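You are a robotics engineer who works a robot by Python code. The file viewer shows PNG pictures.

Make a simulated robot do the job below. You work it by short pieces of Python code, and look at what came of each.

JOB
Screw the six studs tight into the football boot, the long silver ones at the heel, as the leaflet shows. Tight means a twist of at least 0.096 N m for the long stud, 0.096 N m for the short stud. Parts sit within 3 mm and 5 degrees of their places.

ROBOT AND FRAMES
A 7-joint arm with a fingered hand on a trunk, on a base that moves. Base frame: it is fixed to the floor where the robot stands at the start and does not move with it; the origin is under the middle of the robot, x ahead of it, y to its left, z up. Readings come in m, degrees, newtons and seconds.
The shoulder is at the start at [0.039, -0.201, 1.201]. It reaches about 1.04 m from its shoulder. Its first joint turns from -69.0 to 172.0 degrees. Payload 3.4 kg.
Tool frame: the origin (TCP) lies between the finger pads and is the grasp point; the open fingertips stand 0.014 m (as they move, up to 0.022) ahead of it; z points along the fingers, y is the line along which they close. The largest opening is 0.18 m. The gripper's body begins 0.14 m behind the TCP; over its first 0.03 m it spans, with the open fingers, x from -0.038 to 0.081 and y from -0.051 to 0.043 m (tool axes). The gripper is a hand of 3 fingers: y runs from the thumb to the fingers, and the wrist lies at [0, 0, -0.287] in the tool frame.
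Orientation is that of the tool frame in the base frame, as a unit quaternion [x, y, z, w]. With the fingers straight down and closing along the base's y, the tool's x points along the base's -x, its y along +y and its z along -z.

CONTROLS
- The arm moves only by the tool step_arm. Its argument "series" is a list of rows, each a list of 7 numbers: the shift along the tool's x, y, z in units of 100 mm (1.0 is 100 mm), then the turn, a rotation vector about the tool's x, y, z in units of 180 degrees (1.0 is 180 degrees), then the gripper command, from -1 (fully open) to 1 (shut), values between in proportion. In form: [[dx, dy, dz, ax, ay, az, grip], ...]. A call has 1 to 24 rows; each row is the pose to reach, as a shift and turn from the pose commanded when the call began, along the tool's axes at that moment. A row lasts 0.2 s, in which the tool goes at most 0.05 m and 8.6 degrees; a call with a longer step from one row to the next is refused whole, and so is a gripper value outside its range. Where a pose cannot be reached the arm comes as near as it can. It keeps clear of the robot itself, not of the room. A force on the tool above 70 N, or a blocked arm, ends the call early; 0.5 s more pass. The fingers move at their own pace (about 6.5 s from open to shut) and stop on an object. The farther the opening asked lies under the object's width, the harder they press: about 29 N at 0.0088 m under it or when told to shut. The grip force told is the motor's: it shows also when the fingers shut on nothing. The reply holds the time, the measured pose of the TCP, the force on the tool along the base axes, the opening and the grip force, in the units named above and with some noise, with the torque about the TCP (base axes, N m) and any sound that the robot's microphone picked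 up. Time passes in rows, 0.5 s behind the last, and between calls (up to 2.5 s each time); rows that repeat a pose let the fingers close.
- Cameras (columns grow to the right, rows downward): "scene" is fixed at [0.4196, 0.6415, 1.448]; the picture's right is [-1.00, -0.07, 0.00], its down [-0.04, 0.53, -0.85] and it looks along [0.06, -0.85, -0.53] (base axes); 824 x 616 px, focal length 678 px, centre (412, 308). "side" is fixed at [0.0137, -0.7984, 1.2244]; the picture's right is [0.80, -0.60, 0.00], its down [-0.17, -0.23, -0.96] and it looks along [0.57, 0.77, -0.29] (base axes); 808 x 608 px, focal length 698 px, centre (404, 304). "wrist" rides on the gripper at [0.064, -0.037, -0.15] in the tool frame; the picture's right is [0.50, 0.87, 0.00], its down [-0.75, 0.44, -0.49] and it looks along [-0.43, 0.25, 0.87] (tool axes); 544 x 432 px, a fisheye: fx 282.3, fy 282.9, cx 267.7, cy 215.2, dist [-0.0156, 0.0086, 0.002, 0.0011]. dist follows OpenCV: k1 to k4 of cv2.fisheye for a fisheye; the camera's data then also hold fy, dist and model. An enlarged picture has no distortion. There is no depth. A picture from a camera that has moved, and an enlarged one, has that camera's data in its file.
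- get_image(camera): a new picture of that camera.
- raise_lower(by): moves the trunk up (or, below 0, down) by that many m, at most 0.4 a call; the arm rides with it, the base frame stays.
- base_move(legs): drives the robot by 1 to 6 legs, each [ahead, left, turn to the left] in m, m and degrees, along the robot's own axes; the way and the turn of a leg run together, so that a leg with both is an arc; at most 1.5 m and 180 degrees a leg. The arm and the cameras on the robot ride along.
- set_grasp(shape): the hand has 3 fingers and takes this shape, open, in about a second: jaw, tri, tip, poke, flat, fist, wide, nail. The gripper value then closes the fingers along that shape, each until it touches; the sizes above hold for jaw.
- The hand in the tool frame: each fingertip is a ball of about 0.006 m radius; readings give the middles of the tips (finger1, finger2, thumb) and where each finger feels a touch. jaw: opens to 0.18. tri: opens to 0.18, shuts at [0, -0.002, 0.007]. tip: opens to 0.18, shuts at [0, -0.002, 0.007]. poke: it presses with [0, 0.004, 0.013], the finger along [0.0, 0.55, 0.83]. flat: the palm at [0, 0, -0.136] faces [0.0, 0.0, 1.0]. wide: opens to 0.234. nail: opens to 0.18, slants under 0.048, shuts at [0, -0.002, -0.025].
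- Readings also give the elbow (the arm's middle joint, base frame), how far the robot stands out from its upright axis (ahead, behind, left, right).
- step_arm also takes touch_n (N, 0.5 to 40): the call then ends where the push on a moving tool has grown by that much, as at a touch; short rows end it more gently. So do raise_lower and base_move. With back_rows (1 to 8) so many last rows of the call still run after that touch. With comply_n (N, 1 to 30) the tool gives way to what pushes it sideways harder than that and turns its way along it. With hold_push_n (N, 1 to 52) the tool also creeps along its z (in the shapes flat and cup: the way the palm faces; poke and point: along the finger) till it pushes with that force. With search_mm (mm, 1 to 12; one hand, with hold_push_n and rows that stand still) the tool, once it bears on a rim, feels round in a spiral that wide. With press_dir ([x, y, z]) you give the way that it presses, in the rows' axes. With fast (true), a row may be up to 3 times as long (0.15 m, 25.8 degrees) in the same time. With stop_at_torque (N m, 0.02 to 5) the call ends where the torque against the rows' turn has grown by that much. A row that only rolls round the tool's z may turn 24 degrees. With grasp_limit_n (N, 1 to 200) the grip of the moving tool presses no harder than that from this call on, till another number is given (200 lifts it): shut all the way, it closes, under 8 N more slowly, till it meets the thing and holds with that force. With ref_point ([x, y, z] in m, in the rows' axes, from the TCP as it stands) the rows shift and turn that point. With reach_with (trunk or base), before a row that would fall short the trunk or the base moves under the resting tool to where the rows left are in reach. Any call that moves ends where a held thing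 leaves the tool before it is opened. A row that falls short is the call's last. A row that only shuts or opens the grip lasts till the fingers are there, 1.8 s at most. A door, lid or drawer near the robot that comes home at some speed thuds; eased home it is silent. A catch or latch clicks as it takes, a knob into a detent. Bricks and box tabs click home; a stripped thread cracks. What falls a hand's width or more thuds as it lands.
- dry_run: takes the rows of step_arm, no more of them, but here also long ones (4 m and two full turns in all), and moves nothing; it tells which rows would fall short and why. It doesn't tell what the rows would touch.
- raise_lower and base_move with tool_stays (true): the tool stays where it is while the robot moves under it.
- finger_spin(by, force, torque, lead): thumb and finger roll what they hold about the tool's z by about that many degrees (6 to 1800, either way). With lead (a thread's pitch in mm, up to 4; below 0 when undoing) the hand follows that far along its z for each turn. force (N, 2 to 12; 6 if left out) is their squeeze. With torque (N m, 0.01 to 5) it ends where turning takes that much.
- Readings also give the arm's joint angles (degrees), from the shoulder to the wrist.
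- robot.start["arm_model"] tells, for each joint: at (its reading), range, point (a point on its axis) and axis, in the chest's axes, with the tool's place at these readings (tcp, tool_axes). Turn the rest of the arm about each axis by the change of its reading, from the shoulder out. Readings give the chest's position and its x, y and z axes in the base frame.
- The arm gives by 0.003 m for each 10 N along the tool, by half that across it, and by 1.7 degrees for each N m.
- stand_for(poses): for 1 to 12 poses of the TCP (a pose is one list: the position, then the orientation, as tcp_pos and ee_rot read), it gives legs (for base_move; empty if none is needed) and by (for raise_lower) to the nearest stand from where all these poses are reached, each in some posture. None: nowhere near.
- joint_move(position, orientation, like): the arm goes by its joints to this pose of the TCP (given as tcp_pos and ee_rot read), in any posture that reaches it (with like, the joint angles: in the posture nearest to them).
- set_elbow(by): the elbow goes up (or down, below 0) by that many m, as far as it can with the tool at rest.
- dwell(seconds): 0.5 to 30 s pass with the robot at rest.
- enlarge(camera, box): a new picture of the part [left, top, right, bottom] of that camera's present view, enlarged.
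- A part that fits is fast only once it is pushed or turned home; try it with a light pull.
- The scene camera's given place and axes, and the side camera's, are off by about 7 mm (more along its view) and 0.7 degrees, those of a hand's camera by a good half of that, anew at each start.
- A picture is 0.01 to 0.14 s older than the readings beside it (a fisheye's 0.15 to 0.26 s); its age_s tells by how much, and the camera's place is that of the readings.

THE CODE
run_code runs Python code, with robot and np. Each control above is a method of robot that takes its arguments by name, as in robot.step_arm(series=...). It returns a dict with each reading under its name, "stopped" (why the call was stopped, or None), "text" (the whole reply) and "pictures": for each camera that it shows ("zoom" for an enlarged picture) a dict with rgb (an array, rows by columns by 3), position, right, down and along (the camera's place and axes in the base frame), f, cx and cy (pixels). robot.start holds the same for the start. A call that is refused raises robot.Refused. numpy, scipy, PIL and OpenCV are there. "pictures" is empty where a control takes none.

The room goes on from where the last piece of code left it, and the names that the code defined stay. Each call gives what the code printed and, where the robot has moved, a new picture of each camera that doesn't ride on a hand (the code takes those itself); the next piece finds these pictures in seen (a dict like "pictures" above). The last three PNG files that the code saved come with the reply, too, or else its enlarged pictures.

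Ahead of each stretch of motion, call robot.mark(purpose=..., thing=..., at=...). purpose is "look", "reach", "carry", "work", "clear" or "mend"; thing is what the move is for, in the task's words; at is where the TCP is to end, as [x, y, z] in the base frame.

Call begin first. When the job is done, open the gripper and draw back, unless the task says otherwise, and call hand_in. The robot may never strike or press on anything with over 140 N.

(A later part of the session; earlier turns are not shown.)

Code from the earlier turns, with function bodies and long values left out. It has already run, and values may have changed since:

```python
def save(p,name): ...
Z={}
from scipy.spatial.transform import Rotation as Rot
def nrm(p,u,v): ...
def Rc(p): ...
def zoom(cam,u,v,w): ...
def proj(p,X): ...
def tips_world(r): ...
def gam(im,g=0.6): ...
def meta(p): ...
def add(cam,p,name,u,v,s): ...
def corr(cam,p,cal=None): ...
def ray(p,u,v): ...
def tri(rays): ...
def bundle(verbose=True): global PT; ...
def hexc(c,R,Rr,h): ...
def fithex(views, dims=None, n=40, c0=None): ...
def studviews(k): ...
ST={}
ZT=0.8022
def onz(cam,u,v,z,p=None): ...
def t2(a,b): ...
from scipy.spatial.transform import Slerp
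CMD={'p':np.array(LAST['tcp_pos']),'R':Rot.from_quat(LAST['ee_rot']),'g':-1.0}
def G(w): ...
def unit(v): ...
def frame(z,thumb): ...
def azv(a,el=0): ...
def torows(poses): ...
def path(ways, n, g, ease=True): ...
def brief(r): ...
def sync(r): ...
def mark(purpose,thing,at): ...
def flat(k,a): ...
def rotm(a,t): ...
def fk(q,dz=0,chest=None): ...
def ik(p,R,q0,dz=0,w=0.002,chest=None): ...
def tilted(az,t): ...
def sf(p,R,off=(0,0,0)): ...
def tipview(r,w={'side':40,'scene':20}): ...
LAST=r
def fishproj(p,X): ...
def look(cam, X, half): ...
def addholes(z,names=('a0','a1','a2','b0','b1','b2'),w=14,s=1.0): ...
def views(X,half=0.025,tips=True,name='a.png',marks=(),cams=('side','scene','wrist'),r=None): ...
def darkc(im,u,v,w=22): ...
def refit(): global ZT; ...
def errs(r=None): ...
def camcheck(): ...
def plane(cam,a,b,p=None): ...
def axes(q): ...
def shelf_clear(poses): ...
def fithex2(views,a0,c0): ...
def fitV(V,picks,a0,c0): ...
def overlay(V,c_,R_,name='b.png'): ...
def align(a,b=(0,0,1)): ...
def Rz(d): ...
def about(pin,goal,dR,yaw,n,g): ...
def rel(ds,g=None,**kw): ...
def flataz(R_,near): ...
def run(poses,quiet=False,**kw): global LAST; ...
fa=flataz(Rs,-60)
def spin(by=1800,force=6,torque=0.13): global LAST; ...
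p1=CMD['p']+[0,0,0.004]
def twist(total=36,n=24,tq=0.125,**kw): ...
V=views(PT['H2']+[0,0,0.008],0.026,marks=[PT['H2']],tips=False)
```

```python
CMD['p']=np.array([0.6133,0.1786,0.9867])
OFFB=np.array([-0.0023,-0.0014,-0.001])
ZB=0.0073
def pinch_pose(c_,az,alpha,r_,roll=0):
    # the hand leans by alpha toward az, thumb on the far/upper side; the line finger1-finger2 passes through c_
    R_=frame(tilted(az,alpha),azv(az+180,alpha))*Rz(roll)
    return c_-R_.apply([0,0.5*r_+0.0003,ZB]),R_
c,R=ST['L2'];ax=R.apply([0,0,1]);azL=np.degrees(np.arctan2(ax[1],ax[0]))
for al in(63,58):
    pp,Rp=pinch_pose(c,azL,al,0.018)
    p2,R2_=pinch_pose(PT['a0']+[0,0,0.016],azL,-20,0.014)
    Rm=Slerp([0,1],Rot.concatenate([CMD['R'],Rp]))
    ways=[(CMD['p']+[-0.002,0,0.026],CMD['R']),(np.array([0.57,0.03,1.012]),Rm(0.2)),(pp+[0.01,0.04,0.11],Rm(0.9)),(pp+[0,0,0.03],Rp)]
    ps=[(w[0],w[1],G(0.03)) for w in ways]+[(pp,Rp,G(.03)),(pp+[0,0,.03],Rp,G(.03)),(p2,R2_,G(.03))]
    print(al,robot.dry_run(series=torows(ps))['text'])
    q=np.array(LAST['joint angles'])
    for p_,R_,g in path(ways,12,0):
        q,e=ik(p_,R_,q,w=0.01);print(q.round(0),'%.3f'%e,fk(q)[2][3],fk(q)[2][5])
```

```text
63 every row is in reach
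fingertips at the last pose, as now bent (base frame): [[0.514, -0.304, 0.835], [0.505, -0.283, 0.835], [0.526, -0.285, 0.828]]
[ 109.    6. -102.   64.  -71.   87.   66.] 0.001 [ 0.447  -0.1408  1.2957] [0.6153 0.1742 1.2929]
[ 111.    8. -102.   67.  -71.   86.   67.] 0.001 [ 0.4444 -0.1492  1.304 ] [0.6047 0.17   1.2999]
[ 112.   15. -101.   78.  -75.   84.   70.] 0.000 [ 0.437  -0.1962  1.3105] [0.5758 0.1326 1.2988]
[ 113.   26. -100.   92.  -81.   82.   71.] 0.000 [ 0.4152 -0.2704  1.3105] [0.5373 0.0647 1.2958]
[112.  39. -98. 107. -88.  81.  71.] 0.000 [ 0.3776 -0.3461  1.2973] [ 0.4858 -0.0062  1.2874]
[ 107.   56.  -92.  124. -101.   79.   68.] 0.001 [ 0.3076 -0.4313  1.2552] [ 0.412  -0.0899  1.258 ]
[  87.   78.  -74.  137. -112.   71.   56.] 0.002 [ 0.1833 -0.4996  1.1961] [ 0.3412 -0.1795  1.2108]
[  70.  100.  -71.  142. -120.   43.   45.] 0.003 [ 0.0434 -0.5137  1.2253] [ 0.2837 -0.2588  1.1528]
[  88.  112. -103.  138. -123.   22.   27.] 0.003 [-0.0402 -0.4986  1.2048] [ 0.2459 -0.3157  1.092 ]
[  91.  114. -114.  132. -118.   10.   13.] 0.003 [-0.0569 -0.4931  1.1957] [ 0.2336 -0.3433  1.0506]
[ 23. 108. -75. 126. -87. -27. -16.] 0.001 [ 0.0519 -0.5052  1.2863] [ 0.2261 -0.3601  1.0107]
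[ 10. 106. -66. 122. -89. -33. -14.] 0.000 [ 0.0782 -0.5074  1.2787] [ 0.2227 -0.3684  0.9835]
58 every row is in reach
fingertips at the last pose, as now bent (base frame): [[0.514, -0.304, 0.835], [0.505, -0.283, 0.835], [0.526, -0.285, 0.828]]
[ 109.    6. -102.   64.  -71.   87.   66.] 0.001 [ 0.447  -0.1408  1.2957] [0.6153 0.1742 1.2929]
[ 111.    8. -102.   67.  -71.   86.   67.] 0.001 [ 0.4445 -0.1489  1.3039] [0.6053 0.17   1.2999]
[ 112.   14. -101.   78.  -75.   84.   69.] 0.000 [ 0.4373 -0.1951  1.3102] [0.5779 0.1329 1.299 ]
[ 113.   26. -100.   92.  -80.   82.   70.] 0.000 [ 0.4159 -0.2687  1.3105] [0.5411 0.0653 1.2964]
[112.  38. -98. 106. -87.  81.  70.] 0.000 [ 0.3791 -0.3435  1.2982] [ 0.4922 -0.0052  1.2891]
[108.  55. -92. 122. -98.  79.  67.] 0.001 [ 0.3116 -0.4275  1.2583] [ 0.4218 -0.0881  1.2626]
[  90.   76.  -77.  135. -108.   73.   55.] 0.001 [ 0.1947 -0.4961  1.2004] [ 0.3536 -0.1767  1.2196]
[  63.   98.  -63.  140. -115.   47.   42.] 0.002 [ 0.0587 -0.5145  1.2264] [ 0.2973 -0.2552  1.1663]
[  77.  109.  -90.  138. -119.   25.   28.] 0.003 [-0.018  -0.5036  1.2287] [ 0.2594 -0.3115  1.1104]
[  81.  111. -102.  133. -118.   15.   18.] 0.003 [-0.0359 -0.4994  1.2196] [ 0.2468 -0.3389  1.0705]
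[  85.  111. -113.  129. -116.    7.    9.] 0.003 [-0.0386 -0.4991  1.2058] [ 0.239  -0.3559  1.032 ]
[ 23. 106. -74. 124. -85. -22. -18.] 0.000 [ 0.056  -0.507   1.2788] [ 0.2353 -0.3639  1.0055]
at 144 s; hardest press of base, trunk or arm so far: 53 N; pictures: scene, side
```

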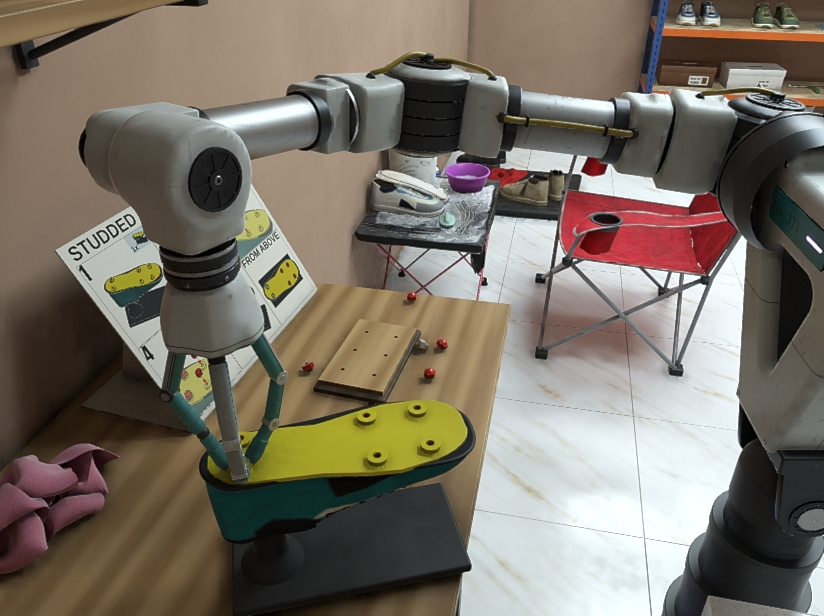

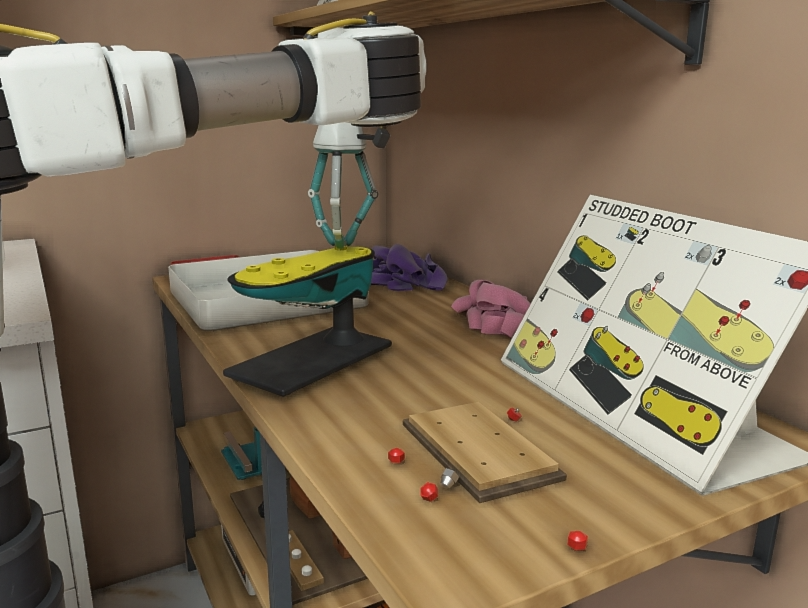

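```python
pp,Rp=pinch_pose(c,azL,62,0.021)
g=G(0.029)
mark('clear','long silver stud',CMD['p']+[0,0,0.028])
r=rel([[0,0,0],[0,0,0.012],[-0.001,0,0.028]],g=g,quiet=True)
Rm=Slerp([0,1],Rot.concatenate([CMD['R'],Rp]))
ways=[(np.array([0.57,0.03,1.014]),Rm(0.18)),(pp+[0.04,0.04,0.11],Rm(0.8)),(pp+[0,0,0.022],Rp)]
ps=path(ways,22,g);print(shelf_clear(ps))
mark('reach','long silver stud',pp)
r=run(ps)
V=views(c+[0,0,0.018],0.04,marks=[c],r=dict(LAST,tcp_pos=CMD['p']))
Vh=views(PT['H2']+[0,0,0.008],0.022,tips=False,name='b.png',cams=('side','scene'))
```

```text
err mm [-0.4 -1.1 -1.3] deg [ 0.0869  0.0747 -0.1612]
[ 13.  13.  20.  30.  41.  54.  67.  85. 109. 132. 155. 176. 196. 215. 233. 249. 262. 274. 284. 301. 320. 334.]
clock: 151.2
tcp_pos: [0.4645, -0.2797, 0.8467]
ee_rot: [0.7, -0.493, 0.296, -0.422]
ft_force: [0.0, -0.4, -0.2]
moment: [-0.03, -0.01, -0.01]
grip_width: 0.029
grasp_force: 0.0
shape: tip
fingertips: [[0.0183, 0.0095, 0.0081], [-0.0181, 0.0115, 0.0069], [0.0008, -0.0214, 0.0072]]
joint angles: [98.2, 111.8, -127.0, 128.6, -144.5, 4.6, 32.1]
joints allow a turn about the tool's z of: [190.0, -220.0]
hardest press of base, trunk or arm so far: 53 N
stops so far: 2
stopped: None
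err mm [0.2959 1.2448 0.2296] deg [ 0.1251 -0.0608 -0.1763]
at 151 s; hardest press of base, trunk or arm so far: 53 N; pictures: scene, side, a.png, b.png
```

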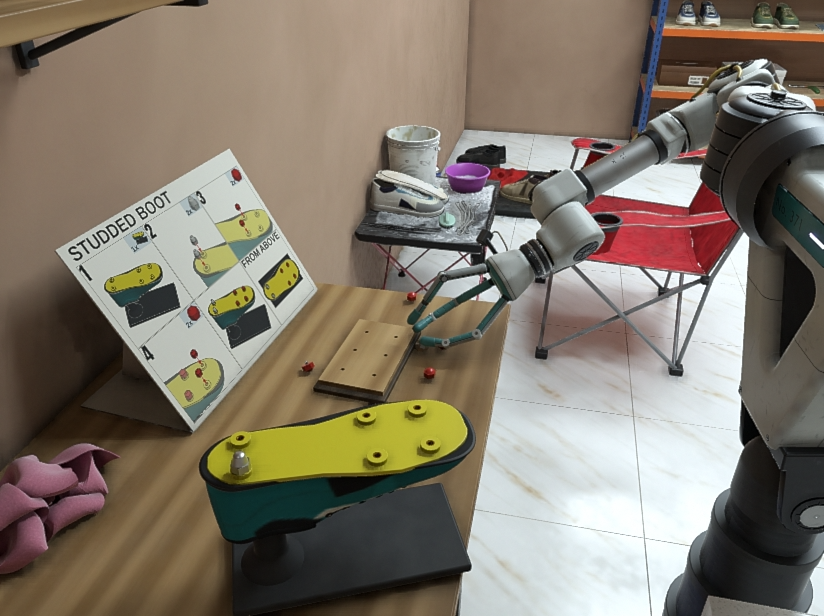

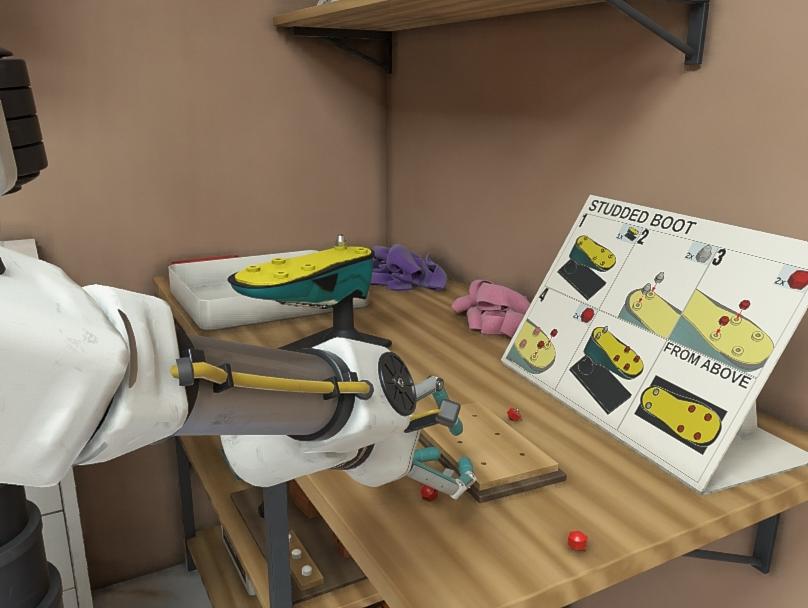

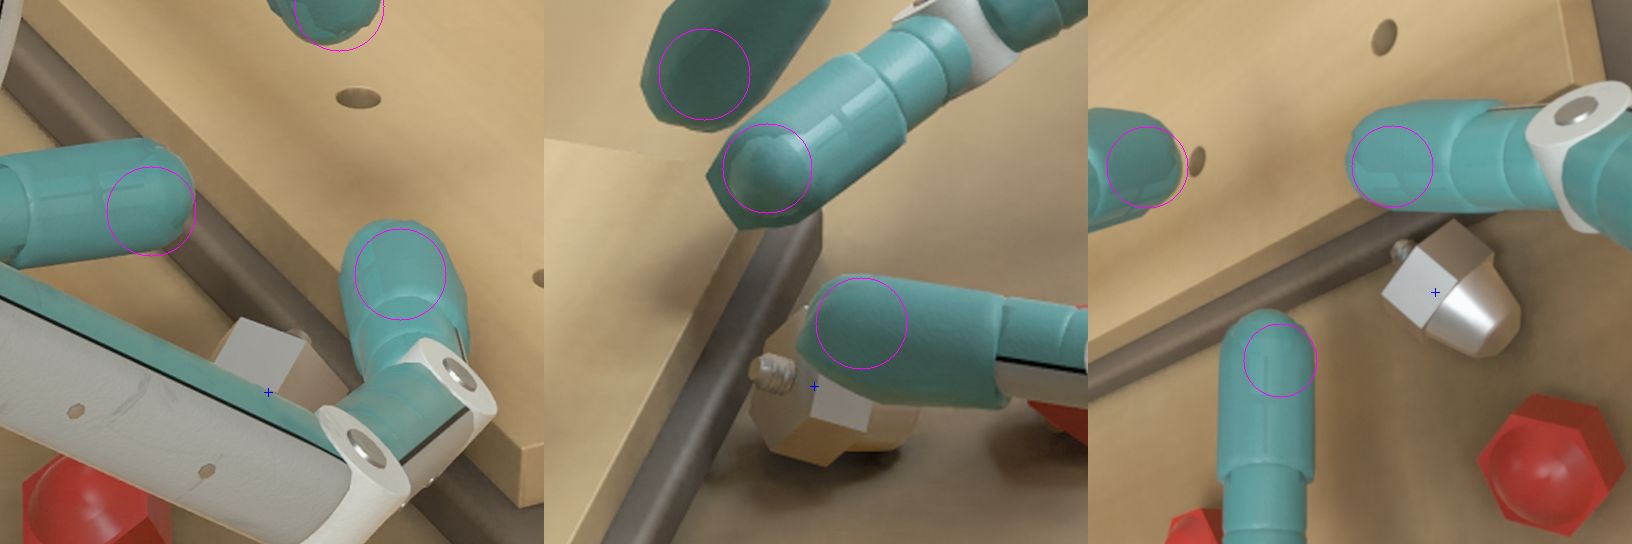

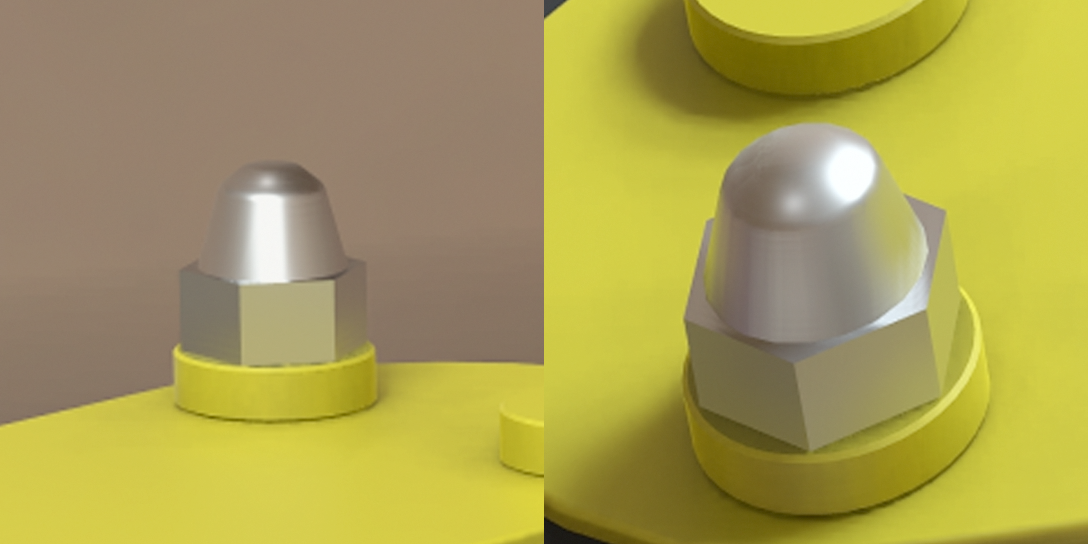

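```python
zb=Z['side','board'];ZBD=PT['a0'][2]
BT=np.array([onz('side',u,v,ZBD,zb) for u,v in [(45,121),(373,56),(753,351),(379,445)]]);print(BT)
BC=BT.mean(0);BU=unit(PT['a2']-PT['a0']+PT['b2']-PT['b0']);BU[2]=0;BV=np.cross(BU,[0,0,1])
print(((BT-BC)@BU),((BT-BC)@BV))
bb=np.array([onz('side',u,v,ZT,zb) for u,v in [(13,168),(380,537),(791,428),(285,441)]]);print((bb-BC)@BU,(bb-BC)@BV)
o,d=ray(corr('side',zb),379,478);t=np.linalg.norm((BT[3]-o)[:2])/np.linalg.norm(d[:2]);print('base top',(o+t*d)[2]-ZT)
HU,HV=np.abs((BT-BC)@BU).mean(),np.abs((BT-BC)@BV).mean()
def sd_board(P):
    P=np.atleast_2d(P);u=np.abs((P-BC)@BU);v=np.abs((P-BC)@BV);out=[]
    for hu,hv,z_ in((HU,HV,ZBD),(HU+0.009,HV+0.004,ZT+0.010)):
        q=np.c_[u-hu,v-hv,P[:,2]-z_];out.append(np.linalg.norm(np.maximum(q,0),axis=1)+np.minimum(q.max(1),0))
    return np.minimum(*out)
FD=np.array([[0.866,0.5,0],[-0.866,0.5,0],[0,-1,0]])
FP=np.array([[0,0,0,6.2],[3.1,4,8.2,0],[3.1,-4,8.2,0],[11.6,4,1.4,0],[11.6,-4,1.4,0],[6.5,0,-7,7.3],[14,0,-16,7.3],[26,0,-33,8],[36,0,-52,7.5],[46,0,-72,10]])/1000
def fpts(p,R_,r_):
    out=[]
    for d in FD:
        t=np.cross([0,0,1],d);out.append(p+R_.apply(np.outer(FP[:,0]+r_,d)+np.outer(FP[:,1],t)+np.outer(FP[:,2]+ZB,[0,0,1])))
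    return np.array(out)
def clear(p,R_,r_):
    F=fpts(p,R_,r_)
    return np.array([(f[:,2]-ZT-FP[:,3]).min() for f in F])*1000,np.array([(sd_board(f)-FP[:,3]).min() for f in F])*1000
res=[]
for al in(50,56,62):
 for dpsi in range(-20,1,4):
  for roll in(-20,-15,-10,-5,0,5,10,15,20):
   for s in(-1,0,1,2):
    for up in(0,0.7,1.4):
     cc=c+ax*s/1000+unit([0,0,1]-ax*ax[2])*up/1000
     p_,R_=pinch_pose(cc,azL+dpsi,al,0.0195,roll);ct,cb=clear(p_,R_,0.0195)
     x=R_.apply([1,0,0]);s1,s2=s+15.8*x@ax,s-15.8*x@ax
     res.append((min(ct.min()+1,cb.min(),3.5-max(abs(s1),abs(s2)))-0.5*up,al,dpsi,roll,s,up,s1,s2,ct.min(),cb.min()))
res=np.array(res)
for al in(50,56,62):
    rr=res[res[:,1]==al];print(rr[np.argsort(-rr[:,0])[:4]].round(1))
```

```text
[[ 0.5141 -0.1433  0.8188]
 [ 0.6151 -0.1662  0.8188]
 [ 0.5752 -0.3421  0.8188]
 [ 0.4747 -0.3193  0.8188]]
[ 0.0903  0.0901 -0.0903 -0.09  ] [-0.0517  0.0519  0.0515 -0.0516]
[ 0.1001 -0.0986 -0.0988 -0.0545] [-0.0568 -0.0557  0.0578 -0.0558]
base top 0.009266882994898973
[[  0.5  50.  -16.  -10.   -1.    0.7   0.4  -2.4   0.4   0.8]
 [  0.4  50.  -16.  -10.   -1.    1.4   0.4  -2.4   1.    1.5]
 [  0.3  50.  -16.  -10.    0.    1.4   1.4  -1.4   0.6   1. ]
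 [  0.3  50.  -20.  -10.    0.    1.4   2.3  -2.3   0.6   1. ]]
[[  0.5  56.  -16.  -10.   -1.    0.7   0.5  -2.5  -0.1   1.3]
 [  0.3  56.  -12.  -10.    0.    1.4   0.5  -0.5   0.    1.2]
 [  0.3  56.  -16.  -10.    0.    1.4   1.5  -1.5   0.    2.1]
 [  0.3  56.  -20.  -10.    0.    1.4   2.4  -2.4   0.    2.1]]
[[  0.8  62.  -12.   -5.    0.    1.4   1.8  -1.8   1.3   1.5]
 [  0.5  62.  -12.   -5.    0.    0.7   1.8  -1.8   0.6   0.9]
 [  0.4  62.  -16.   -5.    0.    0.7   2.8  -2.8   0.6   0.9]
 [  0.3  62.   -8.   -5.    1.    1.4   1.8   0.2   0.8   1. ]]
at 151 s; hardest press of base, trunk or arm so far: 53 N; pictures: none, as the robot has not moved
```

```python
CMD['p']=CMD['p']+[0,0.0012,0.0007]
cc=c+unit([0,0,1]-ax*ax[2])*0.0005
pp,Rp=pinch_pose(cc,azL-12,62,0.021,-6);print(clear(pp,Rp,0.021))
F=fpts(pp,Rp,0.021);print('to R2',(np.linalg.norm(F-ST['R2'][0],axis=2)-FP[:,3]).min())
ps=path([(pp+[-0.001,0,0.008],Rp),(pp,Rp)],7,g)
r=run(ps+[ps[-1]],touch_n=3)
V=views(c+[0,0,0.004],0.032,marks=[c],r=dict(LAST,tcp_pos=CMD['p']))
```

```text
(array([ 4.6812, -0.021 , 32.6525]), array([ 0.7339, 14.4913, 15.4245]))
to R2 0.028018761226537403
clock: 153.6
tcp_pos: [0.4628, -0.2806, 0.8243]
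ee_rot: [0.676, -0.525, 0.359, -0.371]
ft_force: [0.0, 0.3, 0.4]
moment: [-0.05, 0.0, -0.03]
grip_width: 0.0291
grasp_force: 0.1
shape: tip
fingertips: [[0.0185, 0.0095, 0.0071], [-0.0181, 0.0115, 0.0069], [0.0008, -0.0214, 0.0072]]
touch: [[0.0174, 0.0116, 0.014], -, -]
joint angles: [122.9, 124.7, -147.0, 134.3, -157.3, 21.5, 30.6]
joints allow a turn about the tool's z of: [140.0, -210.0]
hardest press of base, trunk or arm so far: 53 N
stops so far: 2
stopped: None
err mm [-0.9408 -0.972  -0.565 ] deg [-0.1694 -0.2192  0.2911]
at 154 s; hardest press of base, trunk or arm so far: 53 N; pictures: scene, side, a.png
```

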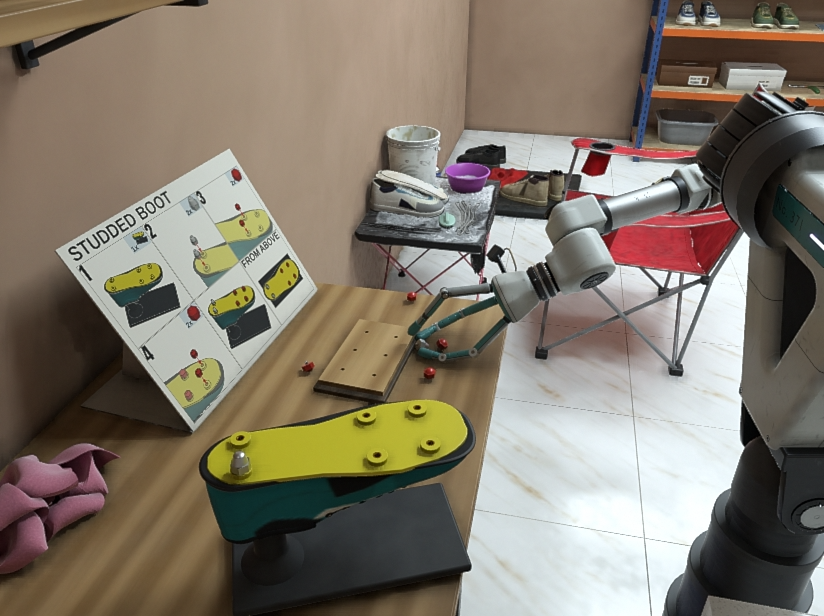

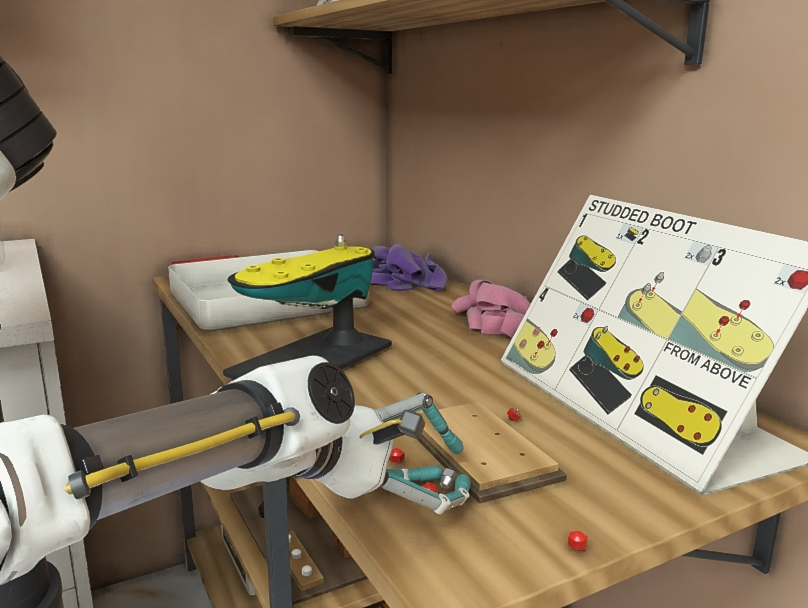

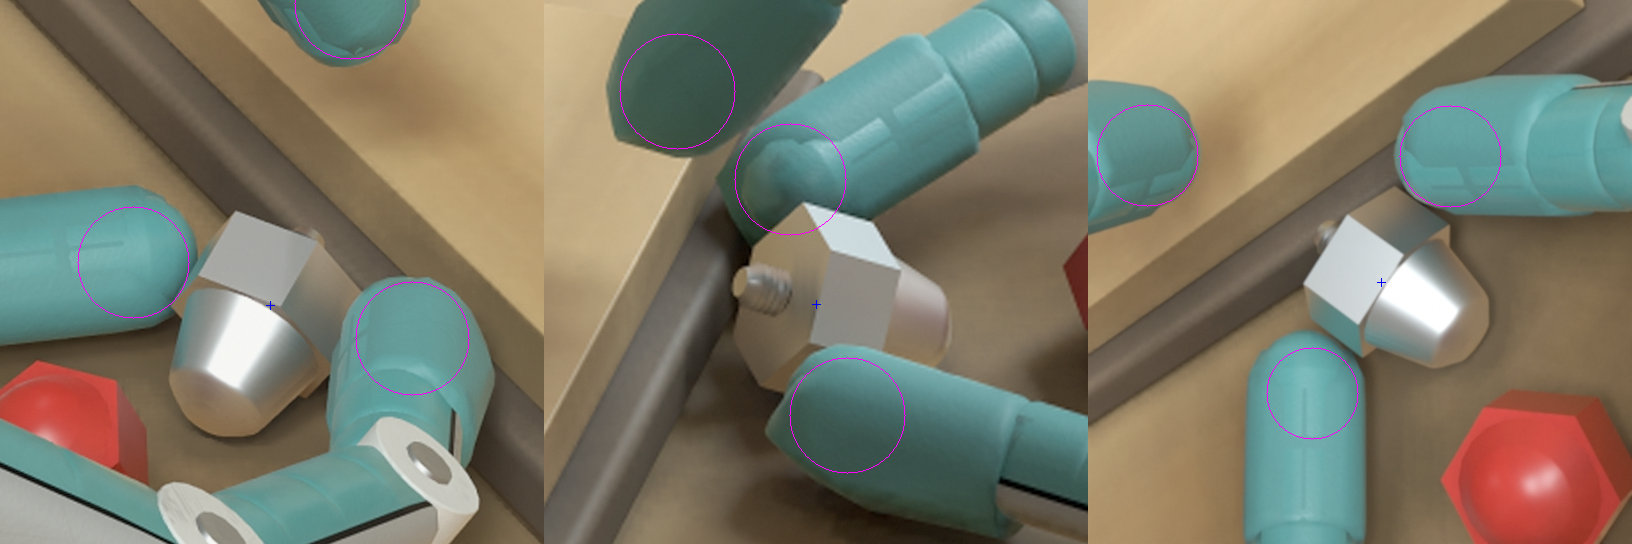

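```python
yv=CMD['R'].apply([0,1,0])
g=G(0.012)
r=rel([yv*0.0008,yv*0.0015,yv*0.0015,yv*0.0015,yv*0.0015],g=g,grasp_limit_n=4)
V=views(c+[0,0,0.004],0.032,marks=[c],r=dict(LAST,tcp_pos=CMD['p']))
```

```text
clock: 160.4
tcp_pos: [0.4633, -0.2818, 0.8222]
ee_rot: [0.676, -0.525, 0.359, -0.371]
ft_force: [-1.0, -0.7, -0.3]
mean force: [-0.08, 0.25, 0.03]
moment: [0.01, -0.03, -0.02]
grip_width: 0.0187
grasp_force: 3.9
shape: tip
fingertips: [[0.0139, 0.0061, 0.0068], [-0.0148, 0.0045, 0.0067], [-0.0003, -0.0099, 0.0046]]
touch: [[0.009, 0.0061, 0.0075], [-0.0085, 0.0059, 0.0089], -]
joint angles: [122.2, 123.7, -146.7, 134.7, -159.7, 21.7, 33.7]
joints allow a turn about the tool's z of: [140.0, -210.0]
hardest press of base, trunk or arm so far: 53 N
stops so far: 2
stopped: None
err mm [ 0.2313 -1.9202 -1.3478] deg [-0.1694 -0.2192  0.2911]
at 163 s; hardest press of base, trunk or arm so far: 53 N; pictures: scene, side, a.png
```

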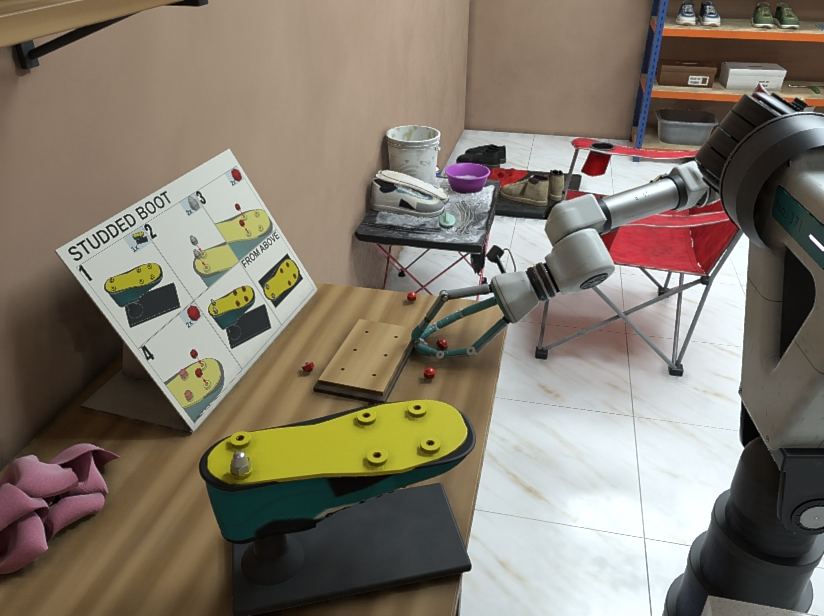

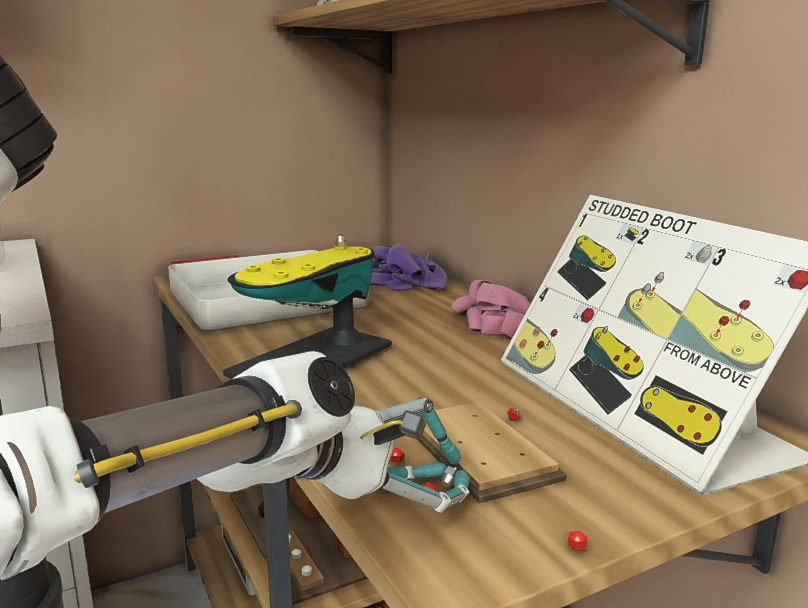

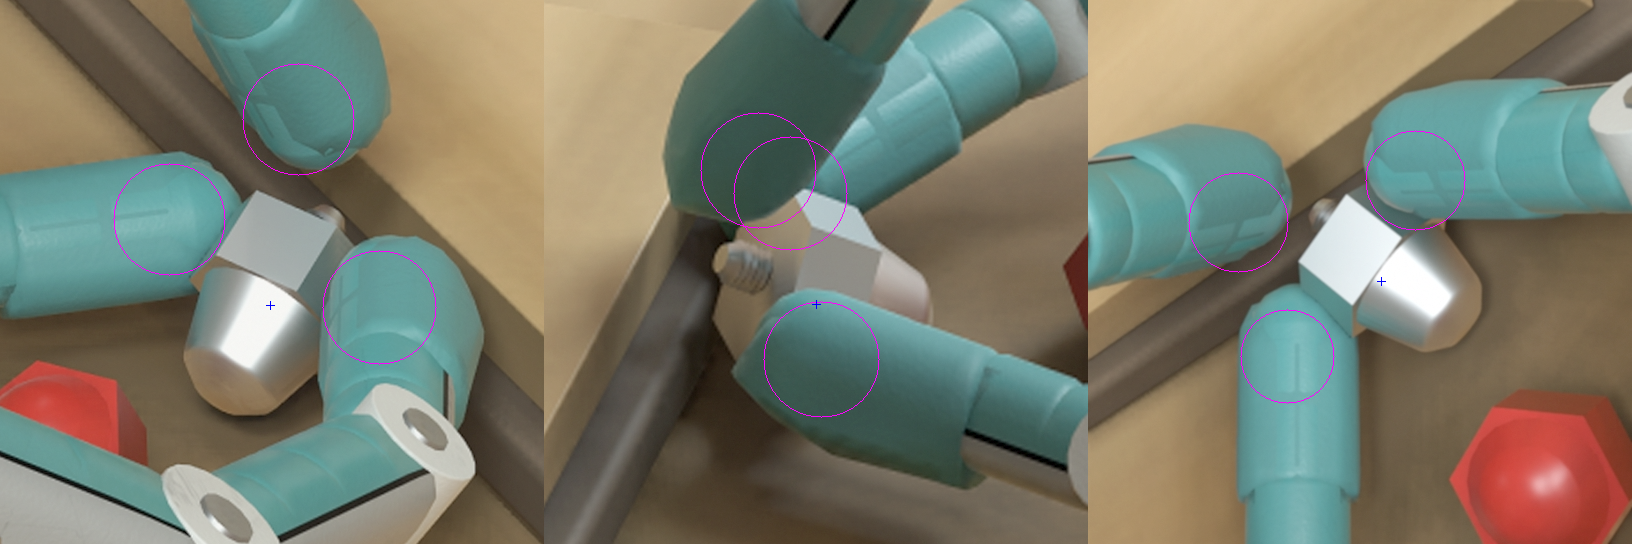

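```python
cs,Rs,a_=fitV(V,{'side':([(216,255),(295,294)],[(257,191),(336,230)]),'scene':([(860,208),(880,250)],[(804,189),(809,237)])},ax,c)
overlay(V,cs,Rs)
ch=CMD['R'].inv().apply(cs-CMD['p']);ah=CMD['R'].inv().apply(a_);print(ch,ah,np.degrees(np.arccos(-ah[2])))
print('tips in stud',Rs.inv().apply(tips_world(dict(LAST,tcp_pos=CMD['p']))-cs)*1000)
for tilt in(40,35,30,25):
    A_=align(a_);D=Rot.from_rotvec(A_.as_rotvec()*(1-np.radians(tilt)/A_.magnitude()))
    R_=D*CMD['R'];p_=np.array([0.4,-0.4,ZT])-R_.apply(ch)
    print(tilt,R_.apply([0,0,1]),clear(p_,R_,0.011)[0],clear(p_,R_,0.019)[0])
```

```text
centre [ 0.4671 -0.2814  0.813 ] axis [-0.8748 -0.2043 -0.4393] tilt 116.1 az -166.9 rms 4.56
in tool [-0.5652  6.3674  7.6554] [-0.009   0.8098 -0.5866]
[0.0012 0.0077 0.0083] [-0.0031  0.812  -0.5836] 54.29267710622064
tips in stud [[ -2.2133 -12.6598  -0.6265]
 [  8.3711  14.0474  -1.6063]
 [ 13.1031  -2.9268 -12.1659]]
40 [-0.2191 -0.1337 -0.9665] [ -7.2019  -8.9837 -12.7467] [ -5.7718  -8.4222 -14.7384]
35 [-0.3003 -0.1527 -0.9416] [ -7.4613  -9.0393 -14.3486] [ -5.7476  -8.0949 -17.0066]
30 [-0.379  -0.1711 -0.9095] [ -7.6638  -9.026  -15.8413] [ -5.6797  -7.706  -19.1454]
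25 [-0.4546 -0.1887 -0.8704] [ -7.808   -8.9441 -17.2134] [ -5.5685  -7.2584 -21.1385]
at 163 s; hardest press of base, trunk or arm so far: 53 N; pictures: b.png
```

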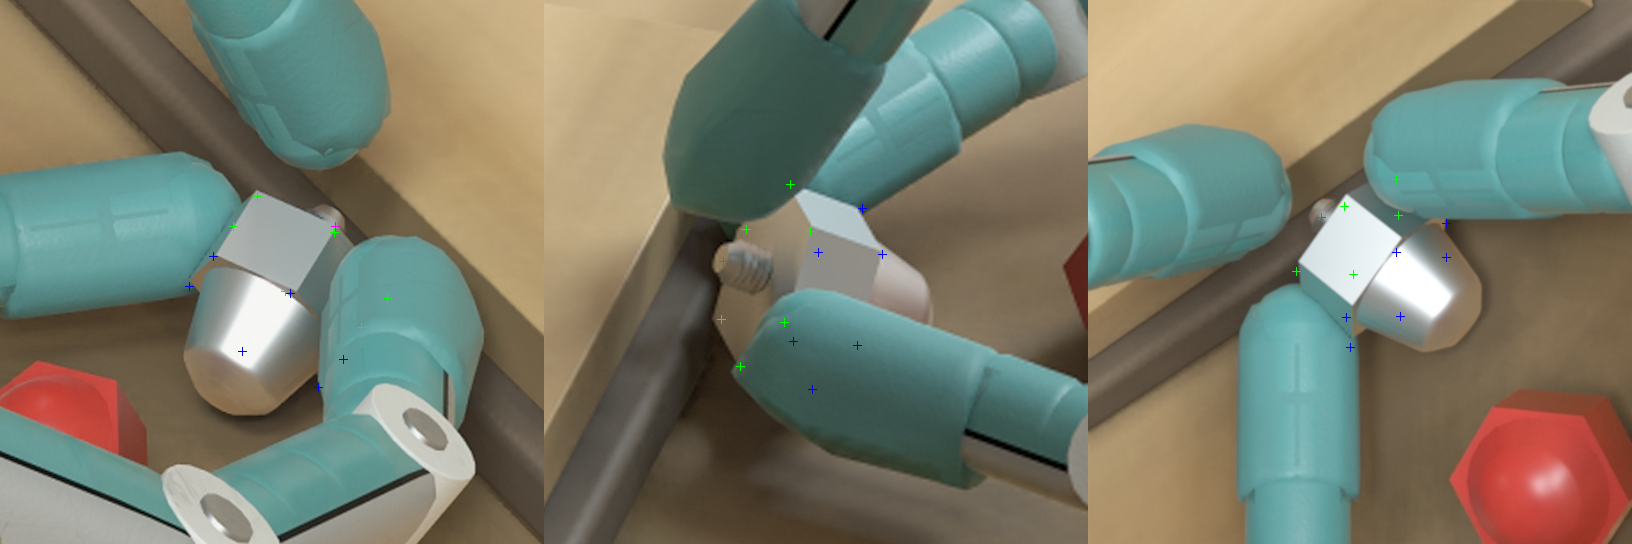

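```python
def studpath(ways,n,g,ch):
    # ways given for the held point ch (tool frame)
    p0=CMD['p'].copy();CMD['p']=p0+CMD['R'].apply(ch)
    ps=path(ways,n,g);CMD['p']=p0
    return [(p-R_.apply(ch),R_,g_) for p,R_,g_ in ps]
azB=np.degrees(np.arctan2(BV[1],BV[0]));print(azB)
def place_R(ah,az_dome,tilt):
    beta=np.degrees(np.arctan2(ah[1],-ah[2]))
    return frame(tilted(az_dome,tilt-beta),azv(az_dome+180,tilt-beta))
Rq=place_R(ah,180,33);print(Rq.apply(ah))
cq=BC+BV*(HV-0.0125)+BU*(-0.028);cq[2]=ZBD+0.0088+0.0025
Rm=Slerp([0,1],Rot.concatenate([CMD['R'],Rq]))
ps=studpath([(cs+[-0.003,0,0.024],Rm(0.12)),((cs+cq)/2+[0,0,0.035],Rm(0.55)),(cq+[0,0,0.014],Rm(0.93)),(cq,Rq)],22,g,ch)
print(np.array([np.r_[clear(p_,R_,0.012)] for p_,R_,_ in ps]).round(0).T)
print(robot.dry_run(series=torows(ps))['text'])
mark('carry','long silver stud',ps[-1][0])
r=run(ps)
V=views(cq,0.028,marks=[cq],r=dict(LAST,tcp_pos=CMD['p']))
```

```text
-12.646553302199305
[-0.5446  0.0031  0.8387]
[[10. 15. 21. 27. 31. 34. 38. 41. 44. 46. 47. 48. 47. 46. 44. 42. 39. 36. 33. 29. 24. 21.]
 [ 7. 13. 19. 25. 29. 33. 37. 40. 43. 46. 47. 48. 47. 46. 44. 42. 39. 36. 33. 29. 24. 21.]
 [27. 32. 38. 43. 47. 50. 52. 55. 56. 57. 56. 54. 51. 48. 44. 40. 36. 32. 28. 23. 18. 14.]
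 [ 4.  6. 11. 14. 17. 19. 20. 23. 26. 28. 30. 30. 29. 28. 27. 24. 21. 19. 16. 11.  7.  3.]
 [12. 15. 18. 21. 23. 23. 23. 23. 26. 28. 29. 30. 29. 28. 27. 24. 21. 19. 16. 11.  7.  3.]
 [12. 16. 22. 27. 30. 32. 35. 37. 38. 39. 38. 36. 34. 30. 26. 22. 18. 15. 12.  7.  4.  1.]]
every row is in reach
fingertips at the last pose, as now bent (base frame): [[0.58, -0.293, 0.83], [0.581, -0.265, 0.83], [0.596, -0.279, 0.826]]
clock: 170.2
tcp_pos: [0.5879, -0.2788, 0.835]
ee_rot: [0.695, -0.695, -0.132, 0.129]
ft_force: [-0.9, -0.2, -0.3]
moment: [0.03, 0.0, -0.02]
grip_width: 0.0189
grasp_force: 3.9
shape: tip
fingertips: [[0.0139, 0.0061, 0.0068], [-0.0148, 0.0045, 0.0067], [-0.0003, -0.0099, 0.0046]]
touch: [[0.011, 0.0057, 0.0074], [-0.0092, 0.0053, 0.0072], -]
joint angles: [100.0, 44.1, -120.0, 60.9, -68.4, 90.8, 12.0]
joints allow a turn about the tool's z of: [160.0, -180.0]
hardest press of base, trunk or arm so far: 53 N
stops so far: 2
stopped: None
err mm [ 0.8107 -1.4362 -0.0147] deg [ 0.2389 -0.0233 -0.0449]
at 173 s; hardest press of base, trunk or arm so far: 53 N; pictures: scene, side, a.png
```

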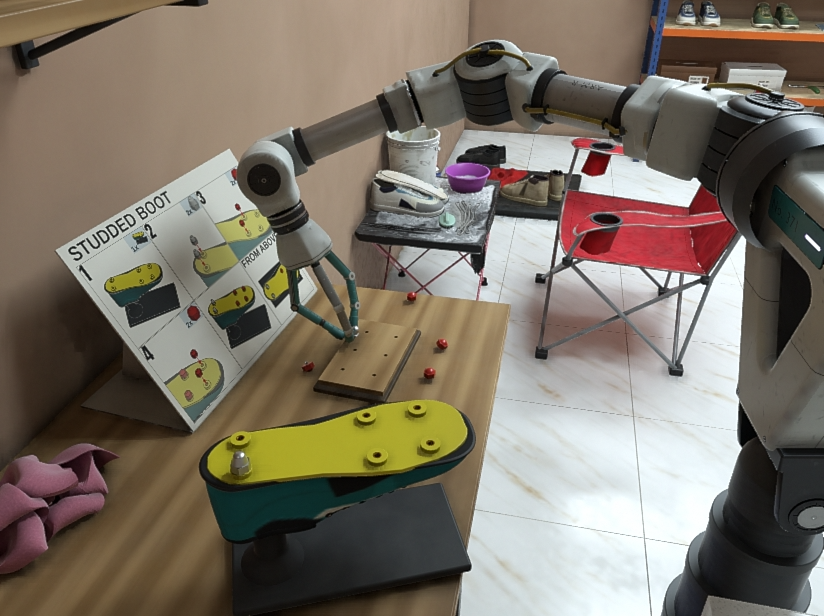

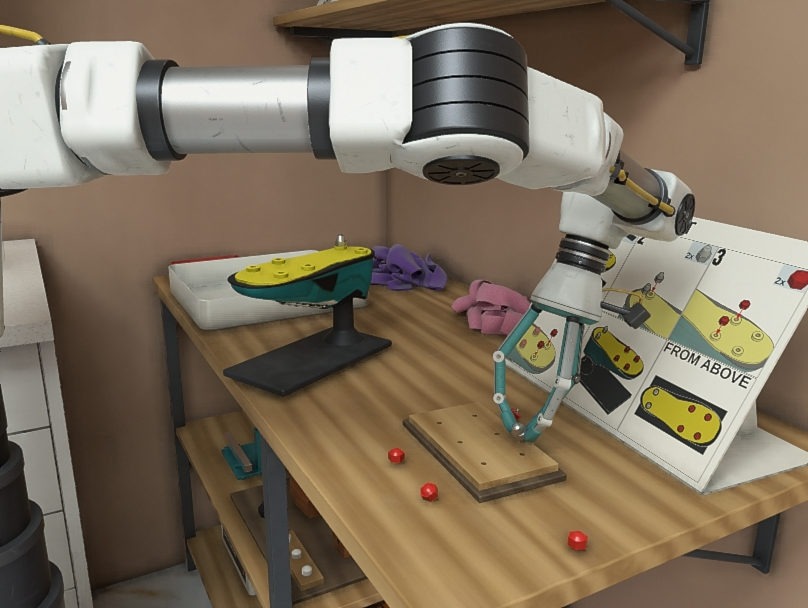

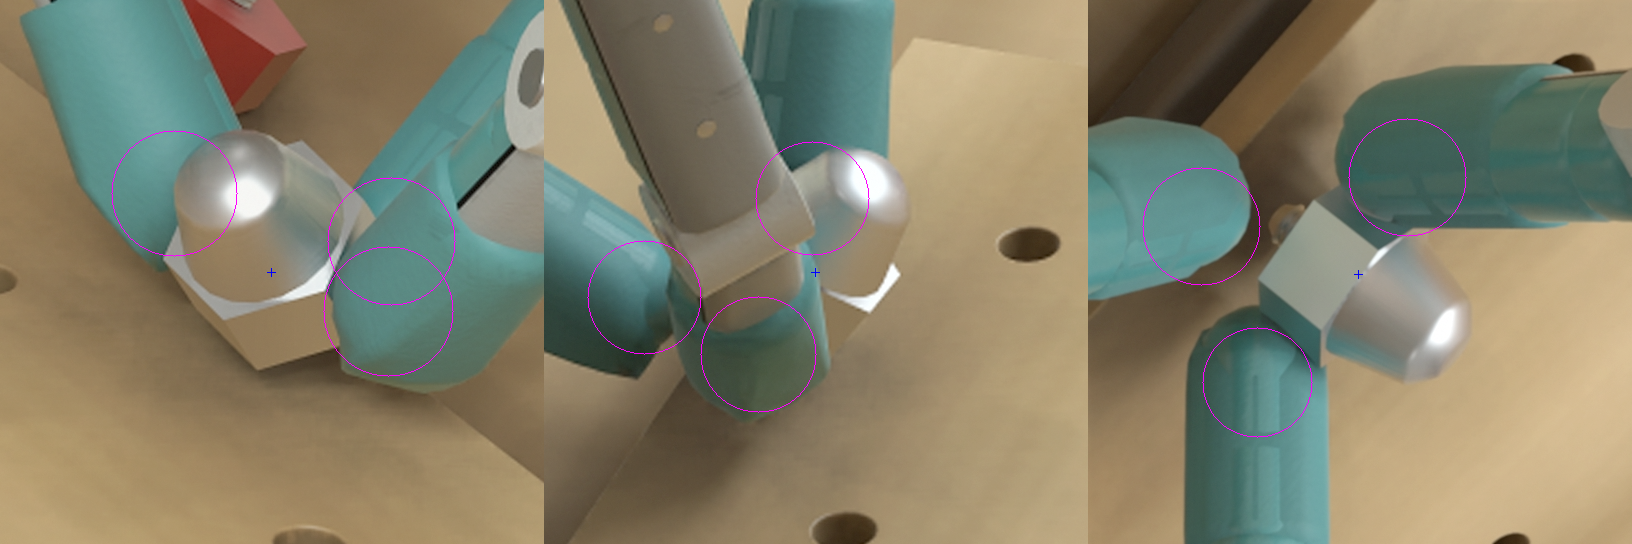

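```python
cs,Rs,a_=fitV(V,{'side':([(301,141),(163,260),(222,319),(327,290)],[(258,370),(198,312)]),'scene':([(870,312),(900,274)],[])},Rq.apply(ah),cq)
print('over board',(cs[2]-ZBD)*1000,'from edge',(HV-(cs-BC)@BV)*1000)
dz=cs[2]-ZBD-0.0092
if 0<dz<0.005:
    mark('carry','long silver stud',CMD['p']-[0,0,dz])
    p1=CMD['p']-[0,0,dz];yv=CMD['R'].apply([0,1,0]);g2=G(0.028)
    r=run([(CMD['p']-[0,0,dz*0.6],CMD['R'],g),(p1,CMD['R'],g),(p1-yv*0.001,CMD['R'],g2),(p1-yv*0.002+[0,0,0.001],CMD['R'],g2),(p1-yv*0.002+[0,0,0.0025],CMD['R'],g2)])
    V=views(cq,0.028,marks=[cq],r=dict(LAST,tcp_pos=CMD['p']))
```

```text
centre [ 0.5785 -0.278   0.831 ] axis [-0.594  -0.0155  0.8043] tilt 36.5 az -178.5 rms 0.92
in tool [-0.748   7.3189  7.133 ] [ 0.0127  0.8453 -0.5341]
over board 12.19746556876955 from edge 11.041525247199875
clock: 176.1
tcp_pos: [0.5893, -0.2788, 0.8337]
ee_rot: [-0.694, 0.696, 0.132, -0.129]
ft_force: [0.3, -0.1, 0.9]
moment: [-0.01, 0.03, -0.02]
grip_width: 0.0278
grasp_force: 0.1
shape: tip
fingertips: [[0.0178, 0.0095, 0.007], [-0.0178, 0.0096, 0.0087], [0.0002, -0.0198, 0.0065]]
joint angles: [99.8, 44.0, -119.9, 60.7, -68.5, 90.7, 11.9]
joints allow a turn about the tool's z of: [160.0, -180.0]
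hardest press of base, trunk or arm so far: 53 N
stops so far: 2
stopped: None
err mm [ 0.3473 -1.4362 -0.091 ] deg [ 0.2089 -0.0233 -0.2042]
at 176 s; hardest press of base, trunk or arm so far: 53 N; pictures: scene, side, a.png
```

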